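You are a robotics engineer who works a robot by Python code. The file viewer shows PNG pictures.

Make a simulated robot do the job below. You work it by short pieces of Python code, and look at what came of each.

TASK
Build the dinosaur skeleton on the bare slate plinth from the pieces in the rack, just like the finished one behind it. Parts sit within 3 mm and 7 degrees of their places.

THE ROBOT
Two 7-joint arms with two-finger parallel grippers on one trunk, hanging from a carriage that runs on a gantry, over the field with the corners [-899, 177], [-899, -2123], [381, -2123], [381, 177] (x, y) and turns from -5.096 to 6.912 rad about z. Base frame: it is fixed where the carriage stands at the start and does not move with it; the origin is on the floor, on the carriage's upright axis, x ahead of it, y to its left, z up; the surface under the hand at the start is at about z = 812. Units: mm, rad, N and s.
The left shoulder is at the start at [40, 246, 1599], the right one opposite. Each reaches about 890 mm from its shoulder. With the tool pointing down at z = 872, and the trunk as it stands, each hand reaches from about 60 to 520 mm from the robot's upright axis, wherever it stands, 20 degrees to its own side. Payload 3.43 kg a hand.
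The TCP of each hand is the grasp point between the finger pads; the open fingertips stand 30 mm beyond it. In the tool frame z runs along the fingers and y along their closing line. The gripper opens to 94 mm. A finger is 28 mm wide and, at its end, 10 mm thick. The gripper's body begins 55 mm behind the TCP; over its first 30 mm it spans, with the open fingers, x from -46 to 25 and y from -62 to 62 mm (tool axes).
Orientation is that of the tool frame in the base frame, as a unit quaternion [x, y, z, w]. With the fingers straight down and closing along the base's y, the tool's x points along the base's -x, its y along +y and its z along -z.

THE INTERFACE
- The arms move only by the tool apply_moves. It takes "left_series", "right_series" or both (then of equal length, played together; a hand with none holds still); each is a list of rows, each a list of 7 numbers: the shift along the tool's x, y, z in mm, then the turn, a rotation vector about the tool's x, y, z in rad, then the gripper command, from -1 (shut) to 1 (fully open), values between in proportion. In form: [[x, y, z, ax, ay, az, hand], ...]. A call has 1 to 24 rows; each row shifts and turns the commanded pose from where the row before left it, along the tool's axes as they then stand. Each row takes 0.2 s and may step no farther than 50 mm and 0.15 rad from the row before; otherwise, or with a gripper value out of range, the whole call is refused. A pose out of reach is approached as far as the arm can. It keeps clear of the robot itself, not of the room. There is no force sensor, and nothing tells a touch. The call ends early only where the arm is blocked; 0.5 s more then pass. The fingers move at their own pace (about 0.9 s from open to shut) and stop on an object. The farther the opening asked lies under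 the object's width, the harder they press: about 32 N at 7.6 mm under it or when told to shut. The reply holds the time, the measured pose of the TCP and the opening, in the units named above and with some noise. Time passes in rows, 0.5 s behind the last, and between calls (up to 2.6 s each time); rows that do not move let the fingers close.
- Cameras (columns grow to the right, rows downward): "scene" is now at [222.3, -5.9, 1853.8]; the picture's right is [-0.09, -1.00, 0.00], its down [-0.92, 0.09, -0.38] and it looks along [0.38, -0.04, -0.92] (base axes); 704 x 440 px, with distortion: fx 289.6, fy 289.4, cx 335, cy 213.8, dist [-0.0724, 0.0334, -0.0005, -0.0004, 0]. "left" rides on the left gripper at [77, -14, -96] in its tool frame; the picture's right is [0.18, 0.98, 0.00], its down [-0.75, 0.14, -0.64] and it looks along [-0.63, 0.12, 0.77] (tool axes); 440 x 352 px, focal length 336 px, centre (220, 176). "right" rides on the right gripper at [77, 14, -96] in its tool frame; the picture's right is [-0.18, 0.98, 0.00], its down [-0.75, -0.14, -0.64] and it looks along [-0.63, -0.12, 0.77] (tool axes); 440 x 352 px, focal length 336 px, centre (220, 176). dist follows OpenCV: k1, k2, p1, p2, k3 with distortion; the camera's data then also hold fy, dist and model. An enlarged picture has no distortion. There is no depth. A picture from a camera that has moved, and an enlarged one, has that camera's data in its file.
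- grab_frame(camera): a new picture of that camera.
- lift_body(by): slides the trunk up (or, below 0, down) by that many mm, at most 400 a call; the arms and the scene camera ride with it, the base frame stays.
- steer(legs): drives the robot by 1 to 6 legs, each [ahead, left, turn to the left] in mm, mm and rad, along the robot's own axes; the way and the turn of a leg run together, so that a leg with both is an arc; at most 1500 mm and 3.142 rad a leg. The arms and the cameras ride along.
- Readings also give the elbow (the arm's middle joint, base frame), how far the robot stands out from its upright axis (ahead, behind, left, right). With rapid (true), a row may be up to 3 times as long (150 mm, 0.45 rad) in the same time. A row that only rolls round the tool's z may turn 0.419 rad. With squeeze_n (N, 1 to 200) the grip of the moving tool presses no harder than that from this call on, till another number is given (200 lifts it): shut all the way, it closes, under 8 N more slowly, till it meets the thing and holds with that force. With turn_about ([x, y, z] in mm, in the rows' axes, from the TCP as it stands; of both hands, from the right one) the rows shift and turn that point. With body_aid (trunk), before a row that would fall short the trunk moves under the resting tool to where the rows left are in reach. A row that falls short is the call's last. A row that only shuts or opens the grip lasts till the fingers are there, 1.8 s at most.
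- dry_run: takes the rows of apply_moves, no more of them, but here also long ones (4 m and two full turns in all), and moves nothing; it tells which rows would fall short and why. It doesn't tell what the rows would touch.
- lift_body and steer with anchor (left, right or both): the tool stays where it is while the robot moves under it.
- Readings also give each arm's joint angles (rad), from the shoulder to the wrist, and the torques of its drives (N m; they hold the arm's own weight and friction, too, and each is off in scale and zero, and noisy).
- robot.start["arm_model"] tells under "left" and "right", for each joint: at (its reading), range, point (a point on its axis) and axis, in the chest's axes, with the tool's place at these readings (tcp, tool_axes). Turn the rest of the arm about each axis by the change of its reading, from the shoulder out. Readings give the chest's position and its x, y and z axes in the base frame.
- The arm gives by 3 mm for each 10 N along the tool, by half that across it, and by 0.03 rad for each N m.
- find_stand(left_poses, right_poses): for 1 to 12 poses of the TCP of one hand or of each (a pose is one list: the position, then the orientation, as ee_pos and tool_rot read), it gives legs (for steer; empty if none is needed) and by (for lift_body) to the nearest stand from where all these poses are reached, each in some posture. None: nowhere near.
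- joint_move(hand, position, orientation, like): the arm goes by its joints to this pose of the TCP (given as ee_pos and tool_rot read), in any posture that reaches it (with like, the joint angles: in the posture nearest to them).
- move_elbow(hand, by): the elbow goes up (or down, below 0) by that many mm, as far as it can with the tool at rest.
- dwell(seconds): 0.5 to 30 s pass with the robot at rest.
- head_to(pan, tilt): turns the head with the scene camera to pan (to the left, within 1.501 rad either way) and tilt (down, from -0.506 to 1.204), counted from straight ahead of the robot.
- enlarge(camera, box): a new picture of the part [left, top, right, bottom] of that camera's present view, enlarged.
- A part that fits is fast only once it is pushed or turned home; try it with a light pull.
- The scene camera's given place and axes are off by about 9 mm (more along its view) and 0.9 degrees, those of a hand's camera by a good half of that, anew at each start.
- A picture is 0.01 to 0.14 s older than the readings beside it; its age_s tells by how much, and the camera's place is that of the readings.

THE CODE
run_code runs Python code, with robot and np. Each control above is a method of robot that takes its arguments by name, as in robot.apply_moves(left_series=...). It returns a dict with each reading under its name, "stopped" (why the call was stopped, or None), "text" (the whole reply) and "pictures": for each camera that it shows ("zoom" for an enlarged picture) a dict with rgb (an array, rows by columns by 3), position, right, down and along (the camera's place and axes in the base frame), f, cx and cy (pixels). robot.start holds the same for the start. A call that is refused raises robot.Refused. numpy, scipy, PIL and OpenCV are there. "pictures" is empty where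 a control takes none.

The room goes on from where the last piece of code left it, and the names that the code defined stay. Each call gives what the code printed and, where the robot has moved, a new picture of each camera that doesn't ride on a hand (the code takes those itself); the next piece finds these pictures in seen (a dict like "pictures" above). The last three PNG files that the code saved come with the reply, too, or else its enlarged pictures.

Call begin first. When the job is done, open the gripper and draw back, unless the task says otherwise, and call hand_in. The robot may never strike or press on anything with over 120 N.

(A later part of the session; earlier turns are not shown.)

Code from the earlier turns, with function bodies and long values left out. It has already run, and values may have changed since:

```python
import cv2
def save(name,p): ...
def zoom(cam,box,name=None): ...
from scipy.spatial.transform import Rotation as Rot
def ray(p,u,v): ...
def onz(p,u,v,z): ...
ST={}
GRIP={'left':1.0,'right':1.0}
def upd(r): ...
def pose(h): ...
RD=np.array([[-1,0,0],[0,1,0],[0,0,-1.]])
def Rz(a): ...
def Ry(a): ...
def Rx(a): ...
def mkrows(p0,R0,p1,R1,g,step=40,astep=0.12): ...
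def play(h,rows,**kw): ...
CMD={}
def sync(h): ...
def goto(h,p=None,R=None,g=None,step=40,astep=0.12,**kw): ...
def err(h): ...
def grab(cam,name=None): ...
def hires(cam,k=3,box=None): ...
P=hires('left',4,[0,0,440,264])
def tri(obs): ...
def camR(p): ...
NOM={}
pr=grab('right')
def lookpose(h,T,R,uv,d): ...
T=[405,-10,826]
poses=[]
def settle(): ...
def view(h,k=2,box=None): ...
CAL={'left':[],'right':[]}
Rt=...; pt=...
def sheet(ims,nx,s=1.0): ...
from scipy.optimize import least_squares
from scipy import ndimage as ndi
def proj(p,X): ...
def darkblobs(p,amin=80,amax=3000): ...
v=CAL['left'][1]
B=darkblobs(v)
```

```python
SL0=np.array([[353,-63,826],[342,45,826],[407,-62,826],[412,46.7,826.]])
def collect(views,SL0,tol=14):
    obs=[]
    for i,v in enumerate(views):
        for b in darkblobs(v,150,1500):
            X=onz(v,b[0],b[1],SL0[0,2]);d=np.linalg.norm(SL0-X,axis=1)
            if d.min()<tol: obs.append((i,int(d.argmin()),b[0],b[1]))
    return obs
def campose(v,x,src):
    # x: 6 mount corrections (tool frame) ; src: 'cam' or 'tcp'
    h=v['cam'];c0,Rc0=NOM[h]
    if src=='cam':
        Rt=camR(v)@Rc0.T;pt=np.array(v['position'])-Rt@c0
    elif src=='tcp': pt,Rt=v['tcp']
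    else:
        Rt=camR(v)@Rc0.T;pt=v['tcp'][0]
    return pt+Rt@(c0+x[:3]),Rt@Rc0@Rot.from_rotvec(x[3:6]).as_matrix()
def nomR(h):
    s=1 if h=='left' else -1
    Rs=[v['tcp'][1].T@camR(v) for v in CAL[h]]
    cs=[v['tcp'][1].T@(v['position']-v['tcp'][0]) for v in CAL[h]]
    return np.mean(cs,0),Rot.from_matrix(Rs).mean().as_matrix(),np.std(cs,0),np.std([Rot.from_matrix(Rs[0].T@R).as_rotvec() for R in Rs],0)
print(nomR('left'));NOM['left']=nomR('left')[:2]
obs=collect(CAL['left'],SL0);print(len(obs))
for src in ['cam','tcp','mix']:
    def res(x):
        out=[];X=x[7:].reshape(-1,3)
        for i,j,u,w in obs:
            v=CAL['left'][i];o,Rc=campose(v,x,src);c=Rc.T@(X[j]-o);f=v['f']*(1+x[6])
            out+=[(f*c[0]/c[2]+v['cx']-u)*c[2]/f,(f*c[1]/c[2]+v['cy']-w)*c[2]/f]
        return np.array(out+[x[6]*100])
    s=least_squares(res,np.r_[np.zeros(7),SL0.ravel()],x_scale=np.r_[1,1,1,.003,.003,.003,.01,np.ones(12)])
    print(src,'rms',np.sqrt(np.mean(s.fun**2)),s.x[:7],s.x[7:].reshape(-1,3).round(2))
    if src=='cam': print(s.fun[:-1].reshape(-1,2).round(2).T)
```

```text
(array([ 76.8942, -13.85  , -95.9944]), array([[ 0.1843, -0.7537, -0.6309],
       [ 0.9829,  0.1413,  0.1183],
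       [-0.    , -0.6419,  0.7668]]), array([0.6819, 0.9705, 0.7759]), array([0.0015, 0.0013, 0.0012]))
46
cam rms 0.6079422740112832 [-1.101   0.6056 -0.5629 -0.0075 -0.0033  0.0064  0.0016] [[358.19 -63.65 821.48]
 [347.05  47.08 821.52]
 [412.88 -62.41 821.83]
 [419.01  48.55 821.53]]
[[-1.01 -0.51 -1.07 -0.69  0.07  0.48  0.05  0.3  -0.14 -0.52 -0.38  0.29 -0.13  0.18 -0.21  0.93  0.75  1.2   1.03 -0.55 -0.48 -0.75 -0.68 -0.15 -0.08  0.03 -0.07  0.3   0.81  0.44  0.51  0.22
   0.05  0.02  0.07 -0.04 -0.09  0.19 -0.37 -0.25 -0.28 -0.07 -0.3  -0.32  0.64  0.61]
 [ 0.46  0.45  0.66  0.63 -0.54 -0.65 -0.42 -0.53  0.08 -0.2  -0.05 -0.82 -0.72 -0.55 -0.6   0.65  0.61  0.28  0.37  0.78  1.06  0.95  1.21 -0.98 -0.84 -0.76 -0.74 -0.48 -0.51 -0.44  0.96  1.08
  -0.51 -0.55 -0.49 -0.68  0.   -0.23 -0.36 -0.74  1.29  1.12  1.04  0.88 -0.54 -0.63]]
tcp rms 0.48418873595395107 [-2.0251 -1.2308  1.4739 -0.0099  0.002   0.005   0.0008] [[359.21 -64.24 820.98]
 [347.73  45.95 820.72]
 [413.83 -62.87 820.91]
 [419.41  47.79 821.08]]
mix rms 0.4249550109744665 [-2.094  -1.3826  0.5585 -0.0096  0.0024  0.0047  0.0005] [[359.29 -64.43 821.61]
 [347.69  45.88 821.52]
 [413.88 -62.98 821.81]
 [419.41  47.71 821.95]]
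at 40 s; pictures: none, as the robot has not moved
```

```python
STD=('t:','left_','right_','trunk travel','robot x','stands out','chest','head pan','left joints allow','right joints allow')
def extra(r): return [l for l in r['text'].split('\n') if not l.startswith(STD)]
def play(h,rows,**kw):
    for i in range(0,len(rows),24):
        r=upd(robot.apply_moves(**{h+'_series':rows[i:i+24]},**kw))
        ex=extra(r);r['bad']=bool(r['stopped'] or ex)
        if r['bad']: print('!!',h,r['stopped'],ex);break
    return r
def goto(h,p=None,R=None,g=None,step=40,astep=0.12,**kw):
    p0,R0=CMD[h]
    p=p0 if p is None else np.array(p,float); R=R0 if R is None else R
    if g is not None: GRIP[h]=g
    r=play(h,mkrows(p0,R0,p,R,GRIP[h],step,astep),**kw)
    CMD[h]=(p.copy(),R.copy())
    e=err(h)
    if r['bad'] or np.linalg.norm(e[0])>8 or np.linalg.norm(e[1])>0.04:
        print('resync',h,e);r['bad']=True;sync(h)
    return r
sync('left')
r=goto('left',[400,150,1080],RD);print(err('left'),r['text'])
r=upd(robot.head_to(pan=0.9,tilt=0.9));save('a.png',grab('scene'))
r=upd(robot.head_to(pan=0.0,tilt=1.2))
```

```text
(array([0.2, 0. , 4. ]), array([ 0.006,  0.002, -0.004])) t: 41.5
left_ee_pos: [400.2, 150.0, 1084.0]
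left_tool_rot: [0.002, 1.0, 0.003, -0.001]
left_width: 93.9
left_joint angles: [0.731, 0.529, -1.18, 1.58, -1.463, -0.702, 2.436]
left_joint torques: [22.67, 2.04, 8.19, 2.72, -0.13, 0.08, 0.02]
left_elbow: [251.9, 390.9, 1379.0]
right_ee_pos: [417.5, -272.0, 1102.1]
right_tool_rot: [0.0, 1.0, 0.0, 0.0]
right_width: 94.0
right_joint angles: [-0.026, 0.086, -0.089, 1.775, 0.454, -1.761, -0.356]
right_joint torques: [8.66, 2.12, 0.98, 10.02, 0.13, 0.01, 0.16]
right_elbow: [64.0, -271.9, 1258.2]
left joints allow a turn about the tool's z of: [5.934, -0.524]
trunk travel left (down, up): [-752.0, 29.0]
robot x, y, heading: [0.4, 0.8, 0.006]
stands out: [506.0, 94.0, 472.0, 334.0]
chest position: [-0.8, -0.5, 1598.0]
chest axes: [[1.0, 0.0, -0.0001], [0.0, 1.0, -0.0002], [0.0001, 0.0002, 1.0]]
head pan, tilt: [-0.094, 1.176]
at 45 s; pictures: scene, a.png
```

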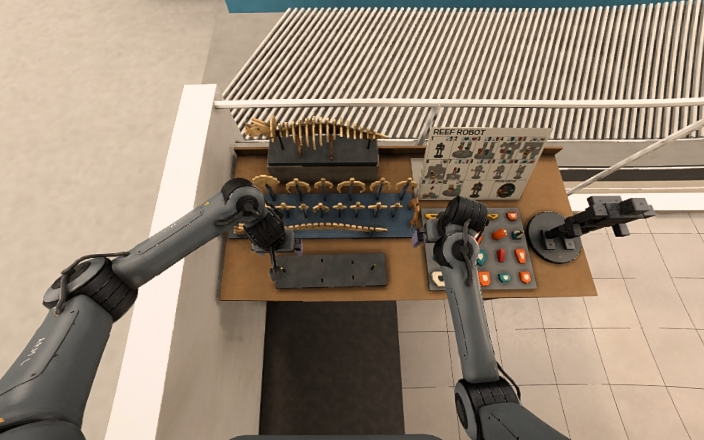

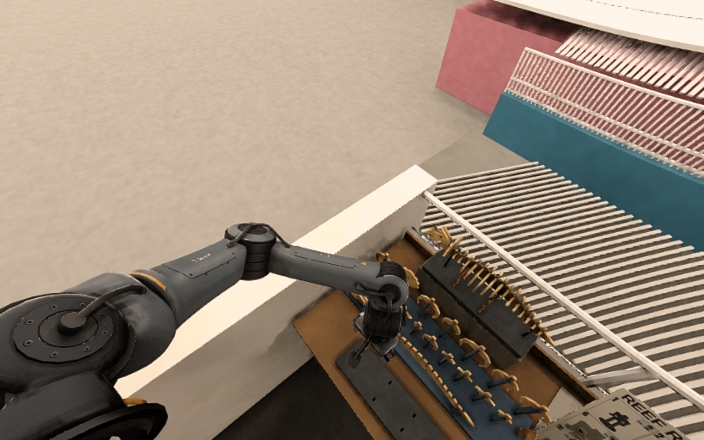

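```python
def onplane(p,u,v,ax,val):
    o,d=ray(p,u,v); return o+d*(val-o[ax])/d[ax]
S=grab('scene');print({k:v for k,v in S.items() if k!='rgb'})
print('table corners',onz(S,220,300,812),onz(S,232,147,812))
print('wall-floor',onz(S,265,305,0),onz(S,258,420,0))
for y in (400,420,440): print(y,onplane(S,214,86,1,y),onplane(S,163,410,1,y),onplane(S,186,250,1,y))
AM=robot.start['arm_model']
def fk(h,q,chest=None):
    m=AM[h];R=np.eye(3);t=np.zeros(3);pts=[]
    for i in range(7):
        a=np.array(m['axis'][i]);c=np.array(m['point'][i]);Ri=Rot.from_rotvec(a/np.linalg.norm(a)*(q[i]-m['at'][i])).as_matrix()
        pts.append(R@c+t)
        t=R@(c-Ri@c)+t;R=R@Ri
    cp,ca=chest if chest else (ST['chest position'],ST['chest axes'])
    C=np.array(ca).T;cp=np.array(cp)
    return cp+C@(R@np.array(m['tcp'])+t),C@R@np.array(m['tool_axes']).T,[cp+C@x for x in pts]
for v in CAL['left']:
    p_,R_,_=fk('left',v['q'],v['chest']);print((p_-v['tcp'][0]).round(1),Rot.from_matrix(R_@v['tcp'][1].T).as_rotvec().round(4),v['chest'][0])
zoom('scene',[130,60,330,440],'a.png')
```

```text
{'position': array([ 220.6,   -0.1, 1852.1]), 'right': array([-0.0014, -1.    ,  0.    ]), 'down': array([-0.9317,  0.0013, -0.3632]), 'along': array([ 0.3632, -0.0005, -0.9317]), 'f': 289.6, 'cx': 335.0, 'cy': 213.8, 'fy': 289.4, 'dist': array([-0.0724,  0.0334, -0.0005, -0.0004,  0.    ]), 'model': 'radial', 'age_s': 0.116}
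table corners [302.0203 402.7228 812.    ] [934.3946 440.7718 812.    ]
wall-floor [338.3803 431.7518   0.    ] [-278.008   424.6211    0.    ]
400 [ 957.2097  400.     1131.126 ] [  30.7515  400.     1082.4052] [ 407.9645  400.     1104.5418]
420 [ 994.0309  420.     1095.0864] [  21.2615  420.     1043.9301] [ 417.3304  420.     1067.1732]
440 [1030.8522  440.     1059.0467] [  11.7714  440.     1005.4549] [ 426.6963  440.     1029.8047]
[-0.9  0.3  0.2] [-0.0005 -0.0003 -0.0017] [-1.1, 0.6, 1599.3]
[-1.7  1.6  0.7] [ 0.0001 -0.0011  0.0017] [-1.1, 0.6, 1599.0]
[-1.4  0.4  0.4] [-0.0002 -0.0003 -0.0016] [-1.1, 0.6, 1599.0]
[-0.1 -0.2 -0.6] [-0.0007  0.001  -0.0016] [0.4, -0.8, 1598.2]
[-0.4 -1.1  0.7] [0.0013 0.0002 0.0012] [0.4, -0.8, 1598.2]
[1.1 0.4 0.2] [0.0016 0.0001 0.0011] [0.4, -0.8, 1598.2]
[ 0.2 -1.  -0.6] [-0.0004 -0.0003  0.0038] [0.4, -0.8, 1598.2]
[-0.6  0.2  0. ] [ 0.0004 -0.0012 -0.0009] [0.6, 0.6, 1599.8]
[-0.4  0.4 -0.8] [-0.0015  0.0012 -0.0013] [-0.0, 0.4, 1598.4]
[-0.9  2.2 -1. ] [0.0005 0.0007 0.0005] [-0.0, 0.4, 1598.4]
[-0.6 -0.3 -1. ] [-0.0014  0.0011  0.0012] [-0.7, -0.3, 1597.6]
[-1.1  0.2 -0.7] [-0.0014  0.0019  0.0002] [-0.7, -0.3, 1597.1]
[-1.2 -0.2 -1.2] [0.0022 0.0003 0.0005] [-0.7, -0.3, 1597.9]
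at 45 s; pictures: a.png
```

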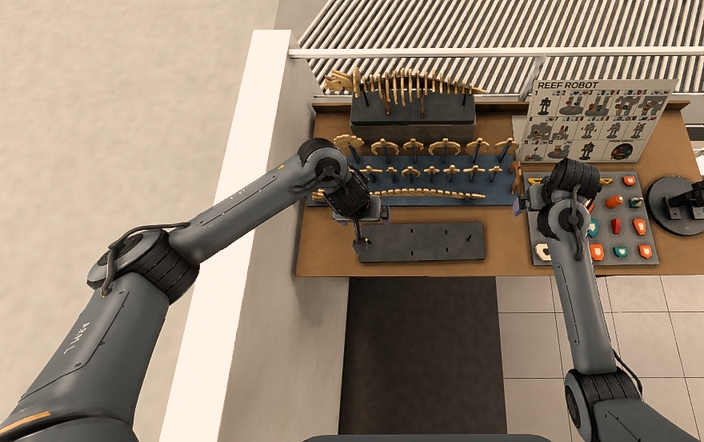

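```python
QN=np.array([0.0,0.05,0.0,1.6,0.0,-1.6,0.0])
def ik(h,p,R,q0=None,qn=None,w=np.array([.1,1,.3,.1,1.5,.1,.05]),chest=None):
    qn=QN if qn is None else np.array(qn);q0=qn if q0 is None else np.array(q0)
    rg=np.array(AM[h]['range'])
    def f(q):
        a,b,_=fk(h,q,chest);return np.r_[(a-p),200*Rot.from_matrix(b@R.T).as_rotvec(),w*(q-qn)]
    s=least_squares(f,np.clip(q0,rg[:,0]+.051,rg[:,1]-.051),bounds=(rg[:,0]+.05,rg[:,1]-.05))
    return s.x,float(np.linalg.norm(s.fun[:6]))
def jmove(h,p,R,q=None):
    if q is None:
        q,e=ik(h,np.array(p,float),R);print('ik',q.round(2),round(e,2))
    r=upd(robot.joint_move(hand=h,position=list(map(float,p)),orientation=list(map(float,Rot.from_matrix(R).as_quat())),like=list(map(float,q))))
    ex=extra(r)
    if r['stopped'] or ex: print('!!',r['stopped'],ex)
    CMD[h]=(np.array(p,float),R.copy());print(err(h),ST[h+'_joint angles'])
    if r['stopped'] or np.linalg.norm(err(h)[0])>8: sync(h)
    return r
r=jmove('left',[380,170,1100],RD)
```

```text
ik [-0.12  0.03 -0.22  1.87 -0.   -1.75  0.22] 0.0
(array([-0.5,  1.4, -0.5]), array([ 0.   , -0.002, -0.002])) [-0.127, 0.035, -0.229, 1.876, 0.024, -1.744, 0.202]
at 48 s; pictures: scene
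```

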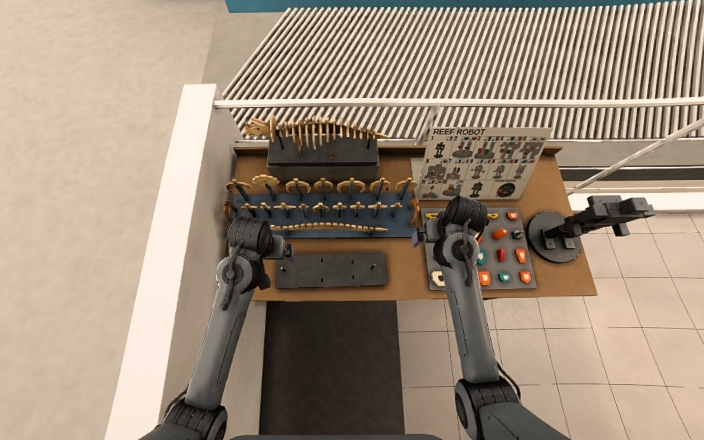

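```python
goto('left',[400,270,1110])
sync('right');r=jmove('right',[380,-150,1060],RD)
T=[385,-10,821.5]
posesR=[]
for yaw,ty,tx,uv,d in [(0,0,0,(220,110),300),(0,0.2,0,(220,150),300),(0,-0.25,0,(230,100),330),(0.5,0,0,(220,110),290),(1.0,0,0,(220,120),300),(1.5,0.1,0,(220,120),300),(1.0,0.3,0,(240,150),280),(0.5,0,-0.2,(200,80),300),(0,0,0.2,(250,90),310),(-0.5,0,0,(220,110),300),(-1.0,0.1,0,(220,130),300),(-1.5,0.0,0,(220,130),290),(0,0,0,(220,90),260)]:
    R=Rz(yaw)@Ry(ty)@Rx(tx)@RD
    posesR.append((lookpose('right',T,R,uv,d),R))
for p_,R_ in posesR:
    r=goto('right',p_,R_)
    if r['bad']: break
    v=view('right',2);CAL['right'].append(v)
    print(p_.round(0),err('right'),ST['right_joint angles'])
save('a.png',sheet([v['rgb'] for v in CAL['right']],4,0.4))
```

```text
ik [-0.11  0.03 -0.27  1.75 -0.   -1.64  0.28] 0.0
(array([-0.1, -0.2, -0.2]), array([0.   , 0.004, 0.   ])) [-0.108, 0.042, -0.305, 1.749, 0.106, -1.639, 0.201]
[320.   2. 988.] (array([0.43, 0.16, 1.53]), array([0.002, 0.004, 0.   ])) [-0.037, 0.003, -0.731, 1.466, 0.15, -1.438, 0.583]
[322.   8. 986.] (array([-0.73,  0.13, -0.15]), array([-0.0002, -0.0056, -0.002 ])) [0.0, -0.129, -0.572, 1.328, 0.082, -1.562, 0.504]
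[265.  -6. 995.] (array([0.09, 0.72, 0.01]), array([ 0.0045, -0.0007, -0.0035])) [0.014, 0.281, -1.196, 1.66, 0.431, -1.285, 0.796]
[326. -29. 980.] (array([-0.76, -1.16, -0.42]), array([ 0.0005, -0.0019, -0.0008])) [-0.033, 0.065, -0.648, 1.477, -0.185, -1.407, 0.332]
[334. -64. 984.] (array([-0.82, -0.65,  0.  ]), array([ 0.001 , -0.0018, -0.0011])) [-0.035, 0.113, -0.543, 1.511, -0.48, -1.4, 0.026]
[367. -65. 991.] (array([-0.04,  0.09,  0.25]), array([ 0.0051, -0.0024, -0.0027])) [0.126, 0.094, -0.588, 1.375, -0.693, -1.459, -0.234]
[362. -47. 973.] (array([ 1.69, -0.23, -0.26]), array([-0.0007, -0.0008, -0.002 ])) [0.209, -0.037, -0.641, 1.134, -0.407, -1.606, 0.031]
[321.  23. 991.] (array([ 0.33, -0.36, -1.58]), array([ 0.0035,  0.0002, -0.0001])) [0.168, 0.058, -1.04, 1.367, -0.028, -1.503, 0.55]
[326. -62. 997.] (array([ 0.47, -0.98, -0.43]), array([ 0.0023,  0.0022, -0.0018])) [-0.241, -0.11, -0.244, 1.63, -0.183, -1.375, 0.393]
[333.  32. 988.] (array([-0.3 ,  0.6 , -1.37]), array([0.0005, 0.0019, 0.0008])) [0.016, -0.096, -0.764, 1.344, 0.361, -1.41, 0.909]
[363.  52. 987.] (array([-0.75, -0.35, -1.87]), array([-0.0007, -0.0015, -0.0008])) [0.075, -0.175, -0.592, 1.227, 0.014, -1.382, 1.595]
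[394.  66. 971.] (array([-0.17,  1.31, -0.2 ]), array([ 0.0016, -0.0042, -0.0001])) [0.295, -0.148, -0.749, 0.988, -0.333, -1.285, 2.576]
[351.  -4. 960.] (array([0.29, 0.52, 0.61]), array([ 0.006, -0.002,  0.002])) [0.394, 0.12, -1.012, 1.155, -0.953, -1.077, 1.857]
at 78 s; pictures: scene, a.png
```

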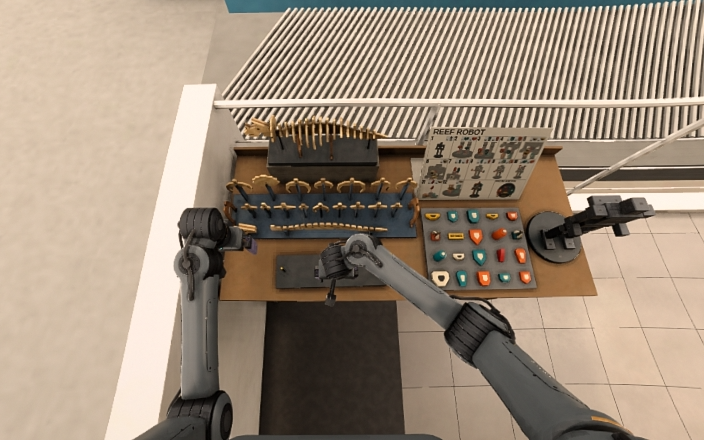

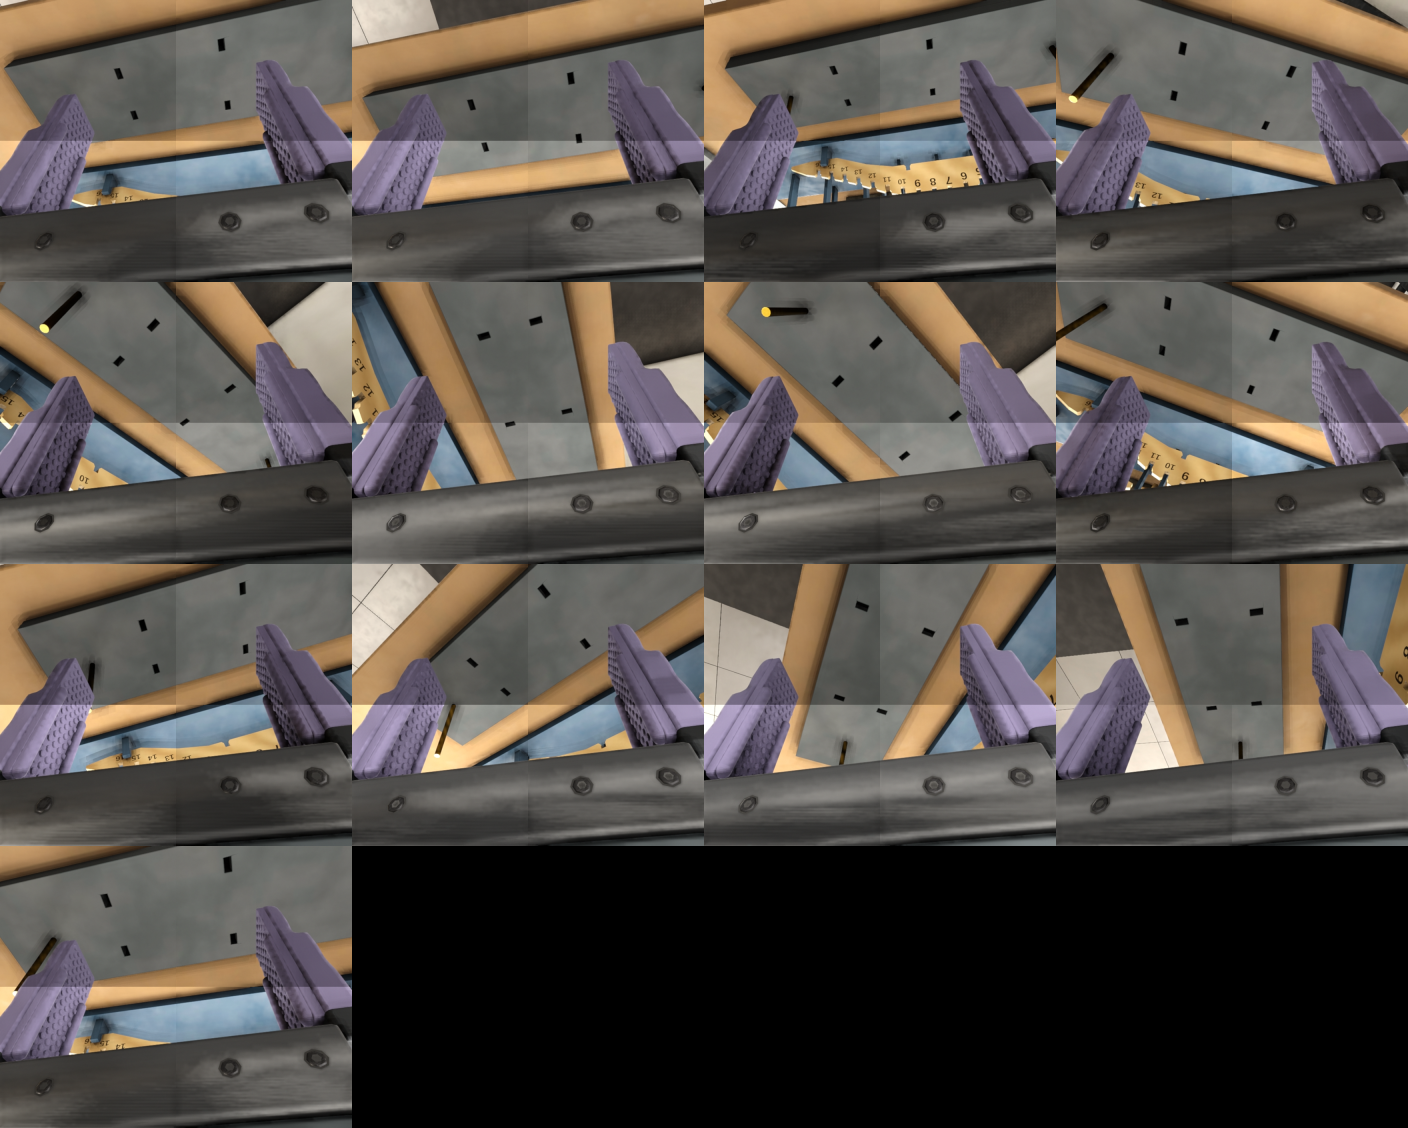

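```python
print(nomR('right'));NOM['right']=nomR('right')[:2]
cm=(NOM['left'][0]+NOM['right'][0]*[1,-1,1])/2;print(cm)
SL0=np.array([[357,-64,821.5],[346,46,821.5],[412,-63,821.5],[417,47.7,821.5]])
def toolpose(v):
    c0,Rc0=NOM[v['cam']]
    Rc=camR(v)@Rc0.T;u,_,w=np.linalg.svd(Rc);Rc=u@w
    pt,Rt=v['tcp']
    Rm=Rot.from_matrix([Rc,Rt]).mean([0.55,0.45]).as_matrix()
    pc=np.array(v['position'])-Rm@c0
    return (pt+pc)/2,Rm,pt,Rt,pc,Rc
VS=CAL['left']+CAL['right'];obs=collect(VS,SL0);print(len(obs))
TP=[toolpose(v) for v in VS]
def unpack(x): return {'left':x[:6],'right':x[6:12]},x[12:24].reshape(4,3),x[24:].reshape(-1,6)
def res(x):
    m,X,D=unpack(x);out=[];cams=[]
    for v,tp,d in zip(VS,TP,D):
        c0,Rc0=NOM[v['cam']];k=m[v['cam']];Rt=Rot.from_rotvec(d[3:]).as_matrix()@tp[1]
        cams.append((tp[0]+d[:3]+Rt@(c0+k[:3]),Rt@Rc0@Rot.from_rotvec(k[3:]).as_matrix()))
    for i,j,u,w in obs:
        v=VS[i];o,Rc=cams[i];c=Rc.T@(X[j]-o);f=v['f']
        out+=[(f*c[0]/c[2]+v['cx']-u)/0.3,(f*c[1]/c[2]+v['cy']-w)/0.3]
    return np.r_[out,(D[:,:3]/0.4).ravel(),(D[:,3:]/0.0008).ravel(),(X[:,2]-X[:,2].mean())/0.05]
x0=np.r_[np.zeros(12),SL0.ravel(),np.zeros(6*len(VS))]
s=least_squares(res,x0,x_scale='jac')
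m,X,D=unpack(s.x);print(m,X.round(2),np.sqrt(np.mean(s.fun[:2*len(obs)]**2))*0.3,D.std(0))
C=np.linalg.inv(s.jac.T@s.jac);print(np.sqrt(np.diag(C))[:24])
for nm,ip,iR in(('tcp',2,3),('cam',4,5)):
    print(nm,np.std([tp[ip]-tp[0]-d[:3] for tp,d in zip(TP,D)],0),np.std([Rot.from_matrix(tp[iR]@tp[1].T).as_rotvec()-d[3:] for tp,d in zip(TP,D)],0))
for h in('left','right'):
  E=[fk(h,v['q'],v['chest'])[0]-tp[0]-d[:3] for v,tp,d in zip(VS,TP,D) if v['cam']==h];print(h,'fk',np.mean(E,0),np.std(E,0))
  E=[fk(h,v['q'],([0,0,1598.6],np.eye(3)))[0]-tp[0]-d[:3] for v,tp,d in zip(VS,TP,D) if v['cam']==h];print(h,'fk fixed chest',np.mean(E,0),np.std(E,0))
```

```text
(array([ 77.0265,  14.6799, -96.8278]), array([[-0.1839, -0.7536, -0.6311],
       [ 0.9829, -0.1406, -0.1186],
       [ 0.0007, -0.6421,  0.7666]]), array([0.9925, 0.9186, 0.8124]), array([0.0011, 0.0016, 0.0016]))
[ 76.9603 -14.2649 -96.4111]
98
{'left': array([-2.9255,  0.5787,  0.6127, -0.0047, -0.0037,  0.0083]), 'right': array([-1.0925,  5.5264, -1.7057,  0.0013, -0.0047, -0.0015])} [[358.42 -63.79 821.58]
 [347.6   46.32 821.57]
 [412.97 -62.63 821.58]
 [419.12  47.8  821.56]] 0.09686660567278847 [0.3701 0.2409 0.2725 0.0002 0.0003 0.0003]
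[0.5291 0.5081 0.8599 0.0014 0.002  0.0023 0.5274 0.5452 0.8663 0.0012 0.002  0.0022 0.2236 0.2305 0.5233 0.2358 0.2397 0.522  0.2056 0.2068 0.5248 0.212  0.2092 0.5242]
tcp [0.361  0.579  0.4312] [0.0009 0.0009 0.0008]
cam [0.6736 0.4619 0.5364] [0.0007 0.0007 0.0005]
left fk [-0.3971  0.1034 -0.2766] [0.8815 0.5941 0.5988]
left fk fixed chest [-0.151   0.1726 -0.0843] [0.3571 0.4974 0.5085]
right fk [-0.1035 -0.0564  0.0672] [0.9358 0.4997 0.6711]
right fk fixed chest [0.2042 0.2436 0.3288] [0.4472 0.4997 0.2932]
at 78 s; pictures: none, as the robot has not moved
```

```python
MOUNT={h:(NOM[h][0]+m[h][:3],NOM[h][1]@Rot.from_rotvec(m[h][3:]).as_matrix()) for h in m}
SLOTS=X.copy()
def fix(v,tp=None):
    if tp is None: tp=toolpose(v)[:2]
    c,Rc=MOUNT[v['cam']];w=dict(v);Rw=tp[1]@Rc
    w['position']=tp[0]+tp[1]@c;w['right'],w['down'],w['along']=Rw.T;w['tool']=tp;w['raw']={k:v[k] for k in v if k!='rgb'}
    return w
def look(h,k=3,box=None,name=None,flip=True):
    v=fix(view(h,k,box))
    if name: save(name,v['rgb'][::-1,::-1] if flip else v['rgb'])
    return v
goto('right',[380,-60,1040]);r=jmove('right',[380,-200,1100],RD)
goto('left',[380,220,1110])
r=upd(robot.steer(legs=[[180,20,0]]));print(r['text']);sync('left');sync('right')
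```

```text
ik [-0.14  0.02 -0.14  1.89  0.   -1.74  0.14] 0.0
(array([-0.5,  0.4,  0.7]), array([ 0.   , -0.004, -0.002])) [-0.147, 0.021, -0.136, 1.892, 0.0, -1.74, 0.14]
t: 84.9
left_ee_pos: [561.8, 238.1, 1108.4]
left_tool_rot: [0.001, 1.0, 0.001, 0.0]
left_width: 93.9
left_joint angles: [-0.15, -0.009, -0.047, 1.916, -0.091, -1.768, 0.131]
left_joint torques: [10.51, -0.29, -0.43, 5.78, -0.01, 0.01, -0.03]
left_elbow: [200.5, 260.0, 1259.2]
right_ee_pos: [562.8, -179.9, 1100.2]
right_tool_rot: [0.001, 1.0, -0.001, 0.002]
right_width: 94.0
right_joint angles: [-0.147, 0.023, -0.138, 1.892, -0.002, -1.74, 0.145]
right_joint torques: [6.15, -0.32, 0.99, 10.15, 0.06, 0.13, 0.07]
right_elbow: [200.5, -231.2, 1256.6]
trunk travel left (down, up): [-752.0, 29.0]
robot x, y, heading: [178.4, 18.5, 0.002]
stands out: [426.0, 94.0, 304.0, 307.0]
chest position: [182.7, 19.0, 1598.7]
chest axes: [[1.0, 0.0, 0.0001], [0.0, 1.0, 0.0001], [-0.0001, -0.0001, 1.0]]
head pan, tilt: [-0.002, 1.199]
at 85 s; pictures: scene
```

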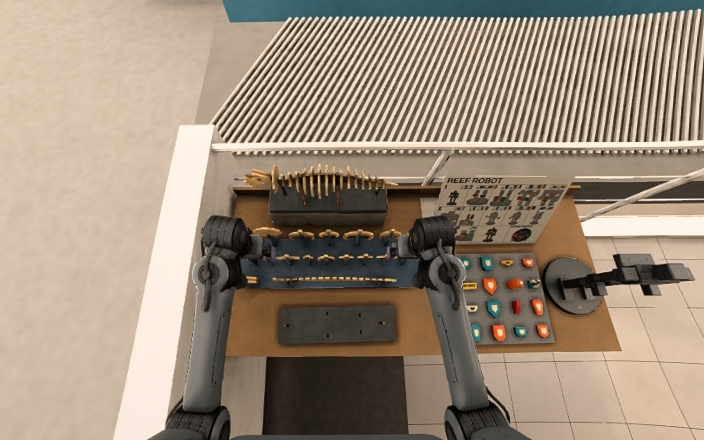

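```python
Sx=grab('scene')
print(tri([(S,(245,124)),(Sx,(245,172))]),tri([(S,(390,138)),(Sx,(399,184))]),tri([(S,(267,166)),(Sx,(269,213))]))
R=Rz(-0.1)@Ry(-0.55)@RD
p_=lookpose('left',[850,170,990],R,(220,130),300);print(p_,p_+R@MOUNT['left'][0])
print(robot.dry_run(left_series=mkrows(*CMD['left'],p_,R,1))['text'])
```

```text
(array([ 844.0801,  297.0235, 1075.2448]), [0.88, 0.88]) (array([ 841.3555, -194.3139,  998.8612]), [1.91, 1.91]) (array([758.5623, 242.9516, 947.5226]), [1.22, 1.22])
[ 698.4127  169.5685 1082.9053] [ 584.737   167.6362 1125.5581]
every row is in reach
at 85 s; pictures: scene
```

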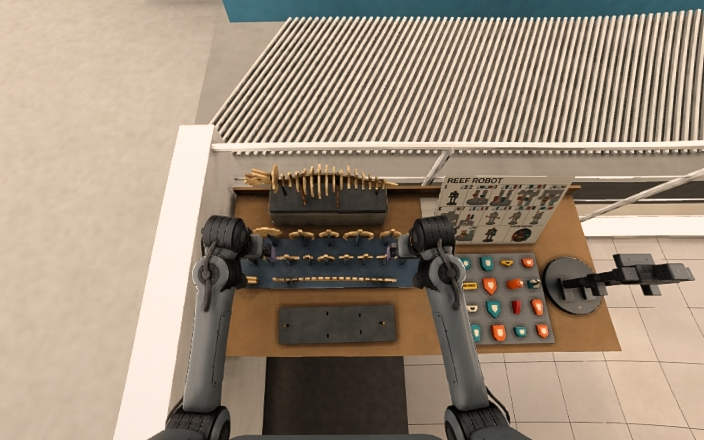

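```python
R=Rz(-0.1)@Ry(-0.6)@RD
p_=lookpose('left',[845,190,1025],R,(220,130),290);print(p_,p_+R@MOUNT['left'][0])
goto('left',p_,R);print(ST['left_joint angles'])
M1=look('left',4,[0,0,440,264],'a.png')
```

```text
[ 698.1295  190.0806 1106.2176] [ 582.473   188.3471 1143.1736]
[-0.03, 0.127, -0.271, 1.73, -0.002, -1.075, 0.209]
at 87 s; pictures: scene, a.png
```

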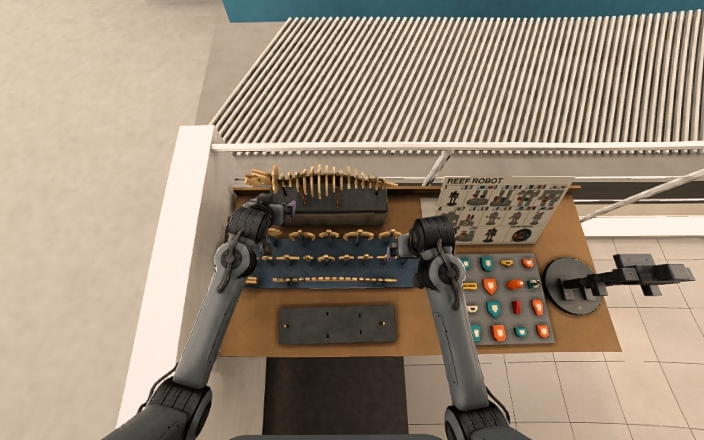

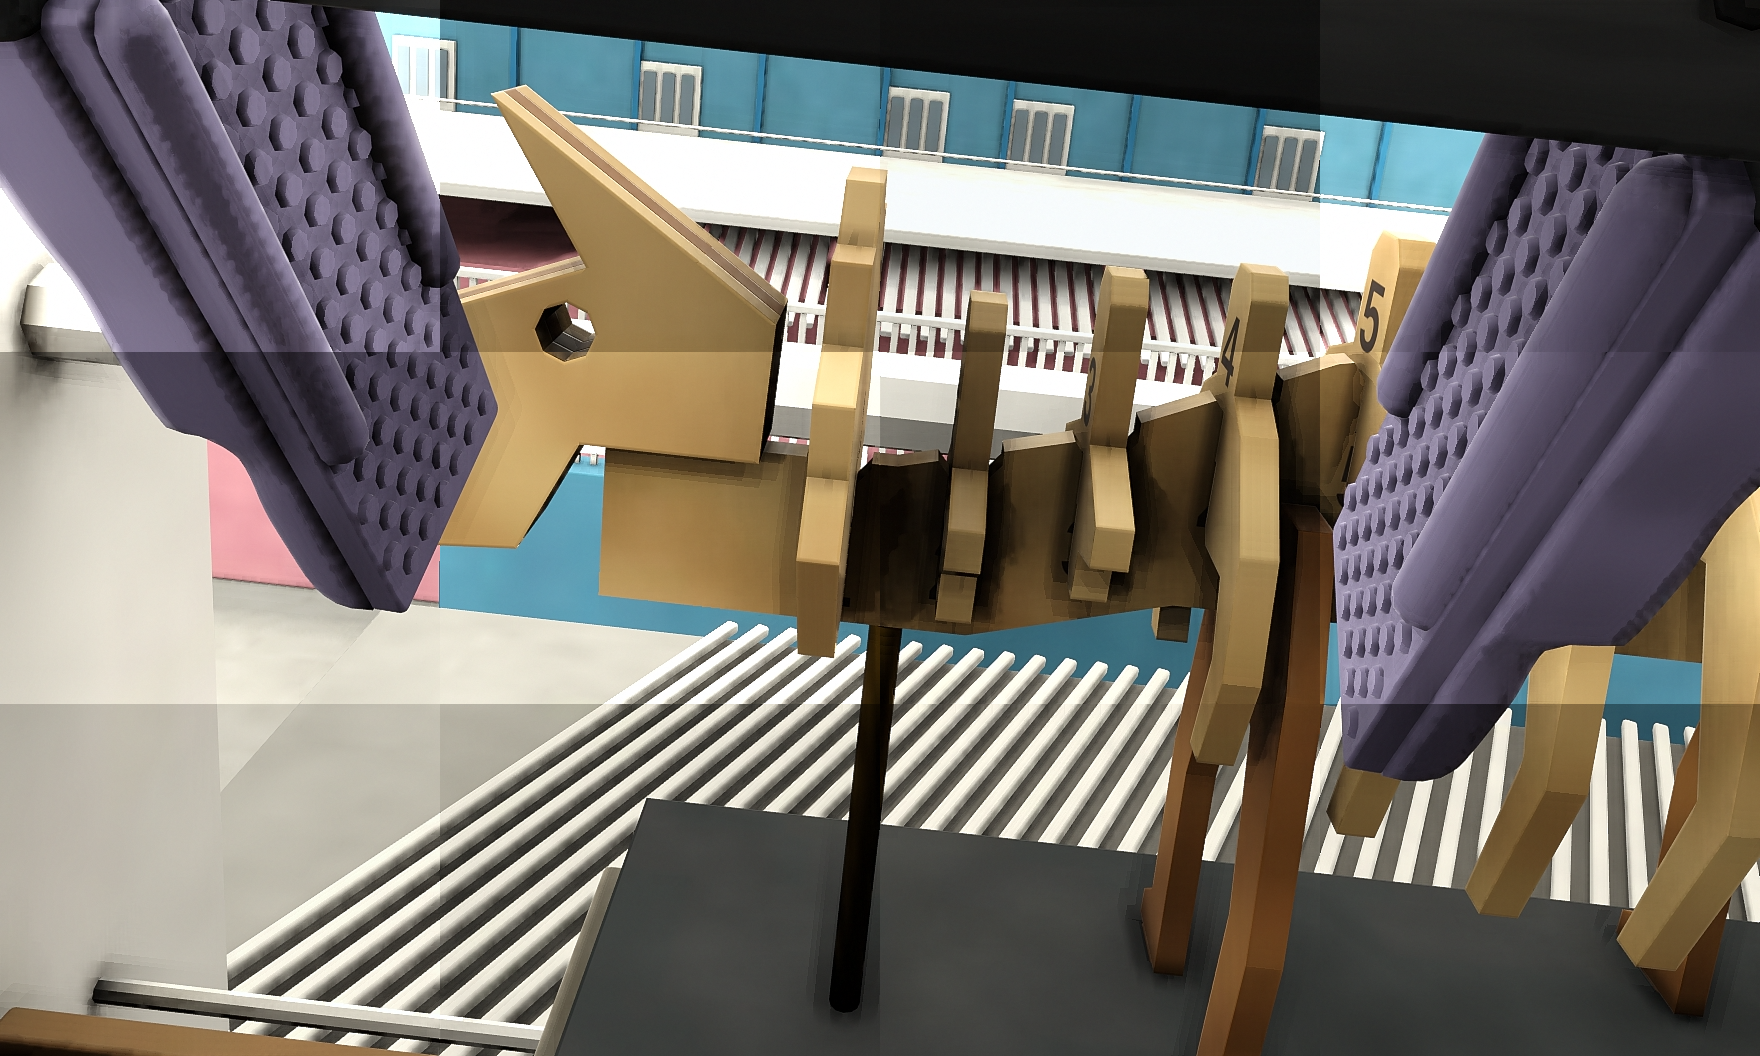

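```python
goto('right',[480,-280,1100])
p_=lookpose('left',[845,60,1015],R,(220,130),330);goto('left',p_,R);print(p_)
M2=look('left',4,[0,0,440,264],'a.png')
p_=lookpose('left',[845,-80,1005],R,(220,130),330);goto('left',p_,R);print(p_,ST['left_joint angles'])
M3=look('left',4,[0,0,440,264],'b.png')
```

```text
[ 661.532    59.8112 1112.3593]
[ 661.532   -80.1888 1102.3593] [0.293, -0.113, -1.054, 1.318, 0.698, -1.108, 0.281]
at 92 s; pictures: scene, a.png, b.png
```

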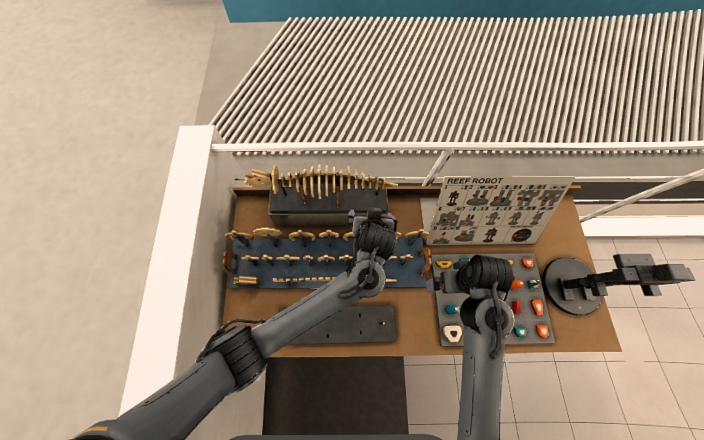

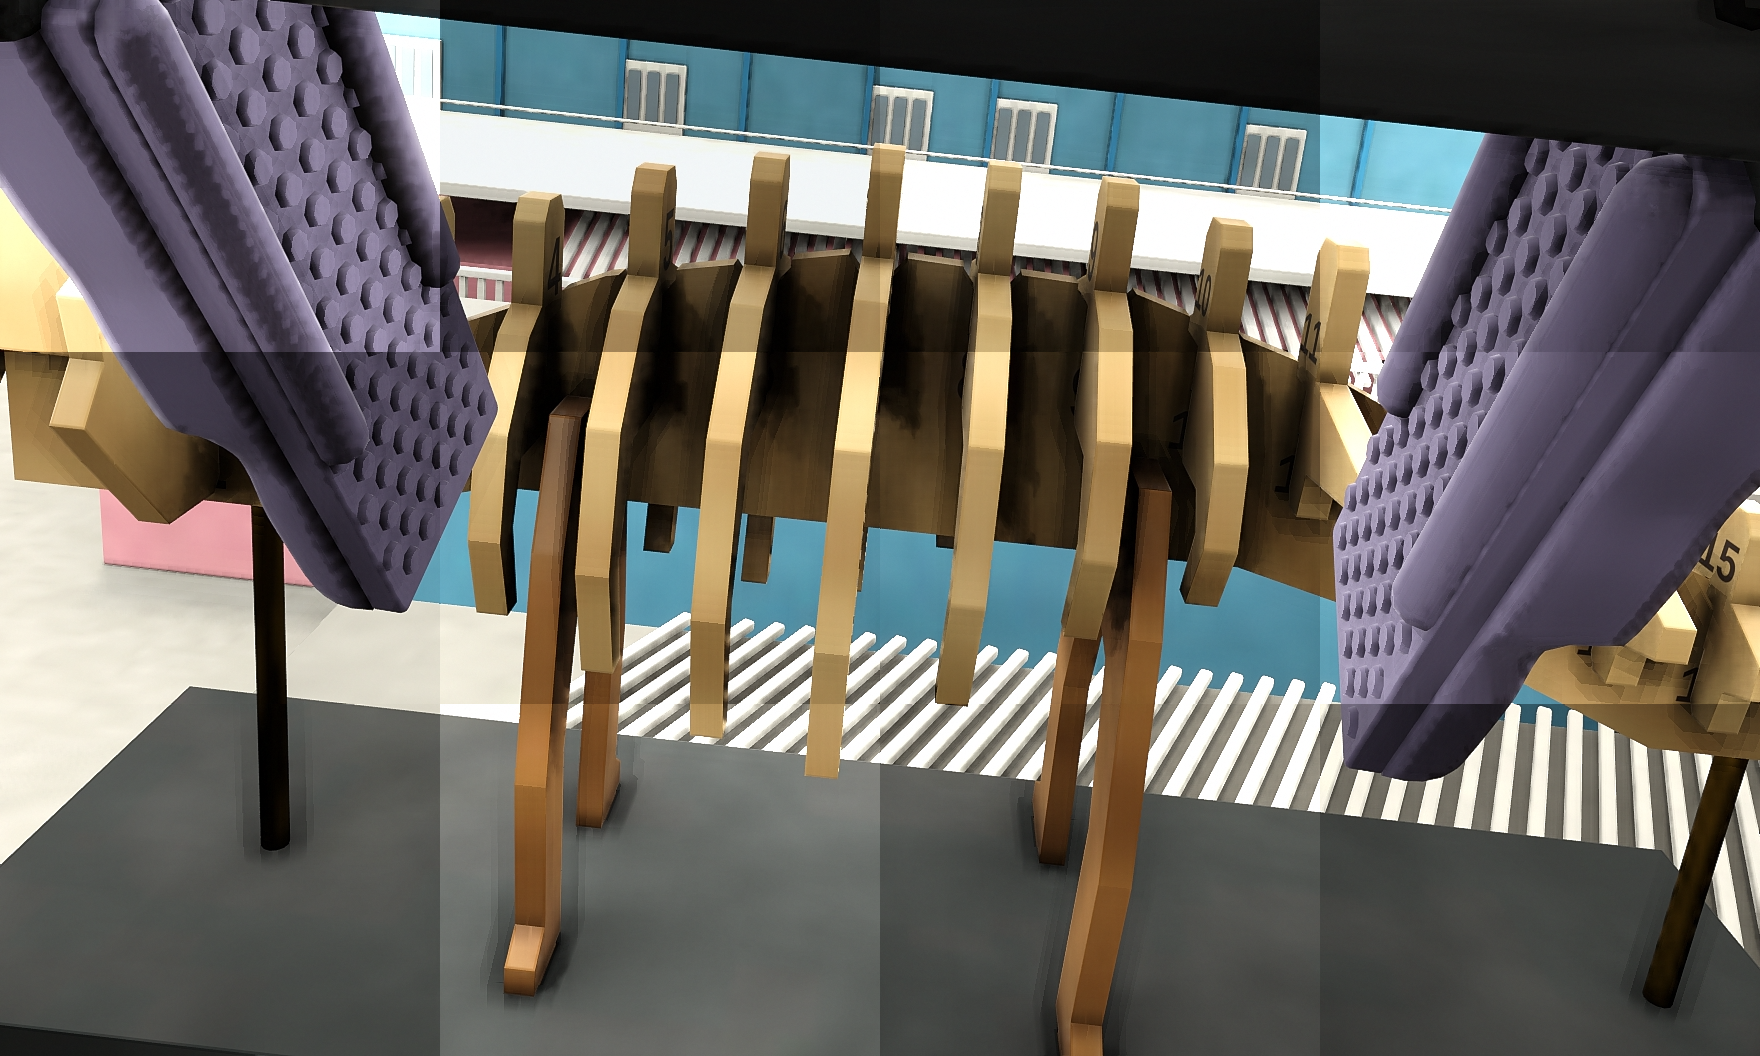

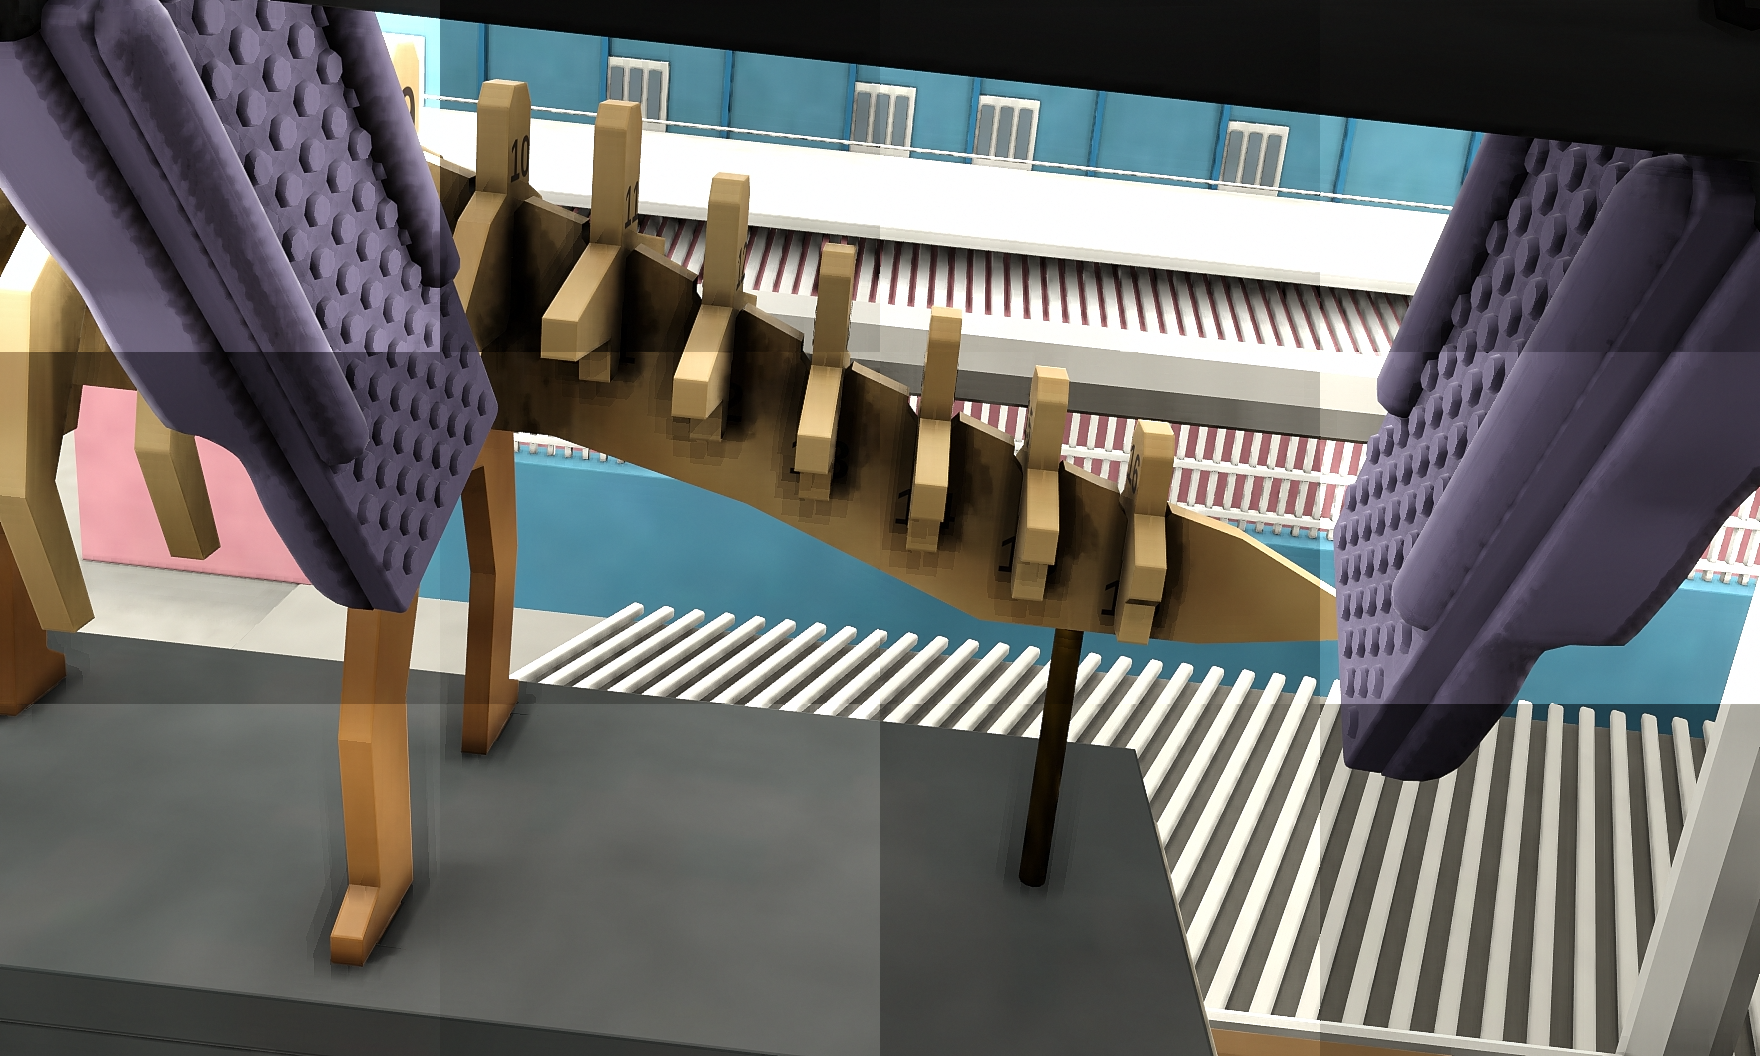

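```python
goto('left',[560,100,1110])
SV=[]
R=Rz(-0.1)@Ry(-0.4)@RD
for y in (290,170,50,-70):
    p_=lookpose('left',[560,y,890],R,(220,130),330);r=goto('left',p_,R);print(p_,ST['left_joint angles'],ST['left_elbow'])
    if r['bad']:break
    SV.append(look('left',4,[0,0,440,264]))
for n,v in zip('abc',SV): save(n+'.png',v['rgb'][::-1,::-1])
```

```text
[ 399.398   287.5169 1021.6822] [-0.628, 0.853, -0.534, 2.056, 0.113, -0.796, 0.789] [106.6, 514.0, 1394.9]
[ 399.398   167.5169 1021.6822] [-0.459, 0.557, -0.848, 2.009, 0.578, -0.953, 0.339] [108.2, 425.3, 1319.1]
[ 399.398    47.5169 1021.6822] [-0.29, 0.248, -1.129, 1.806, 1.023, -0.977, 0.024] [138.8, 321.9, 1274.2]
[ 399.398   -72.4831 1021.6822] [-0.202, -0.084, -1.239, 1.473, 1.162, -0.934, -0.026] [165.3, 209.3, 1265.5]
at 101 s; pictures: scene, a.png, b.png, c.png
```

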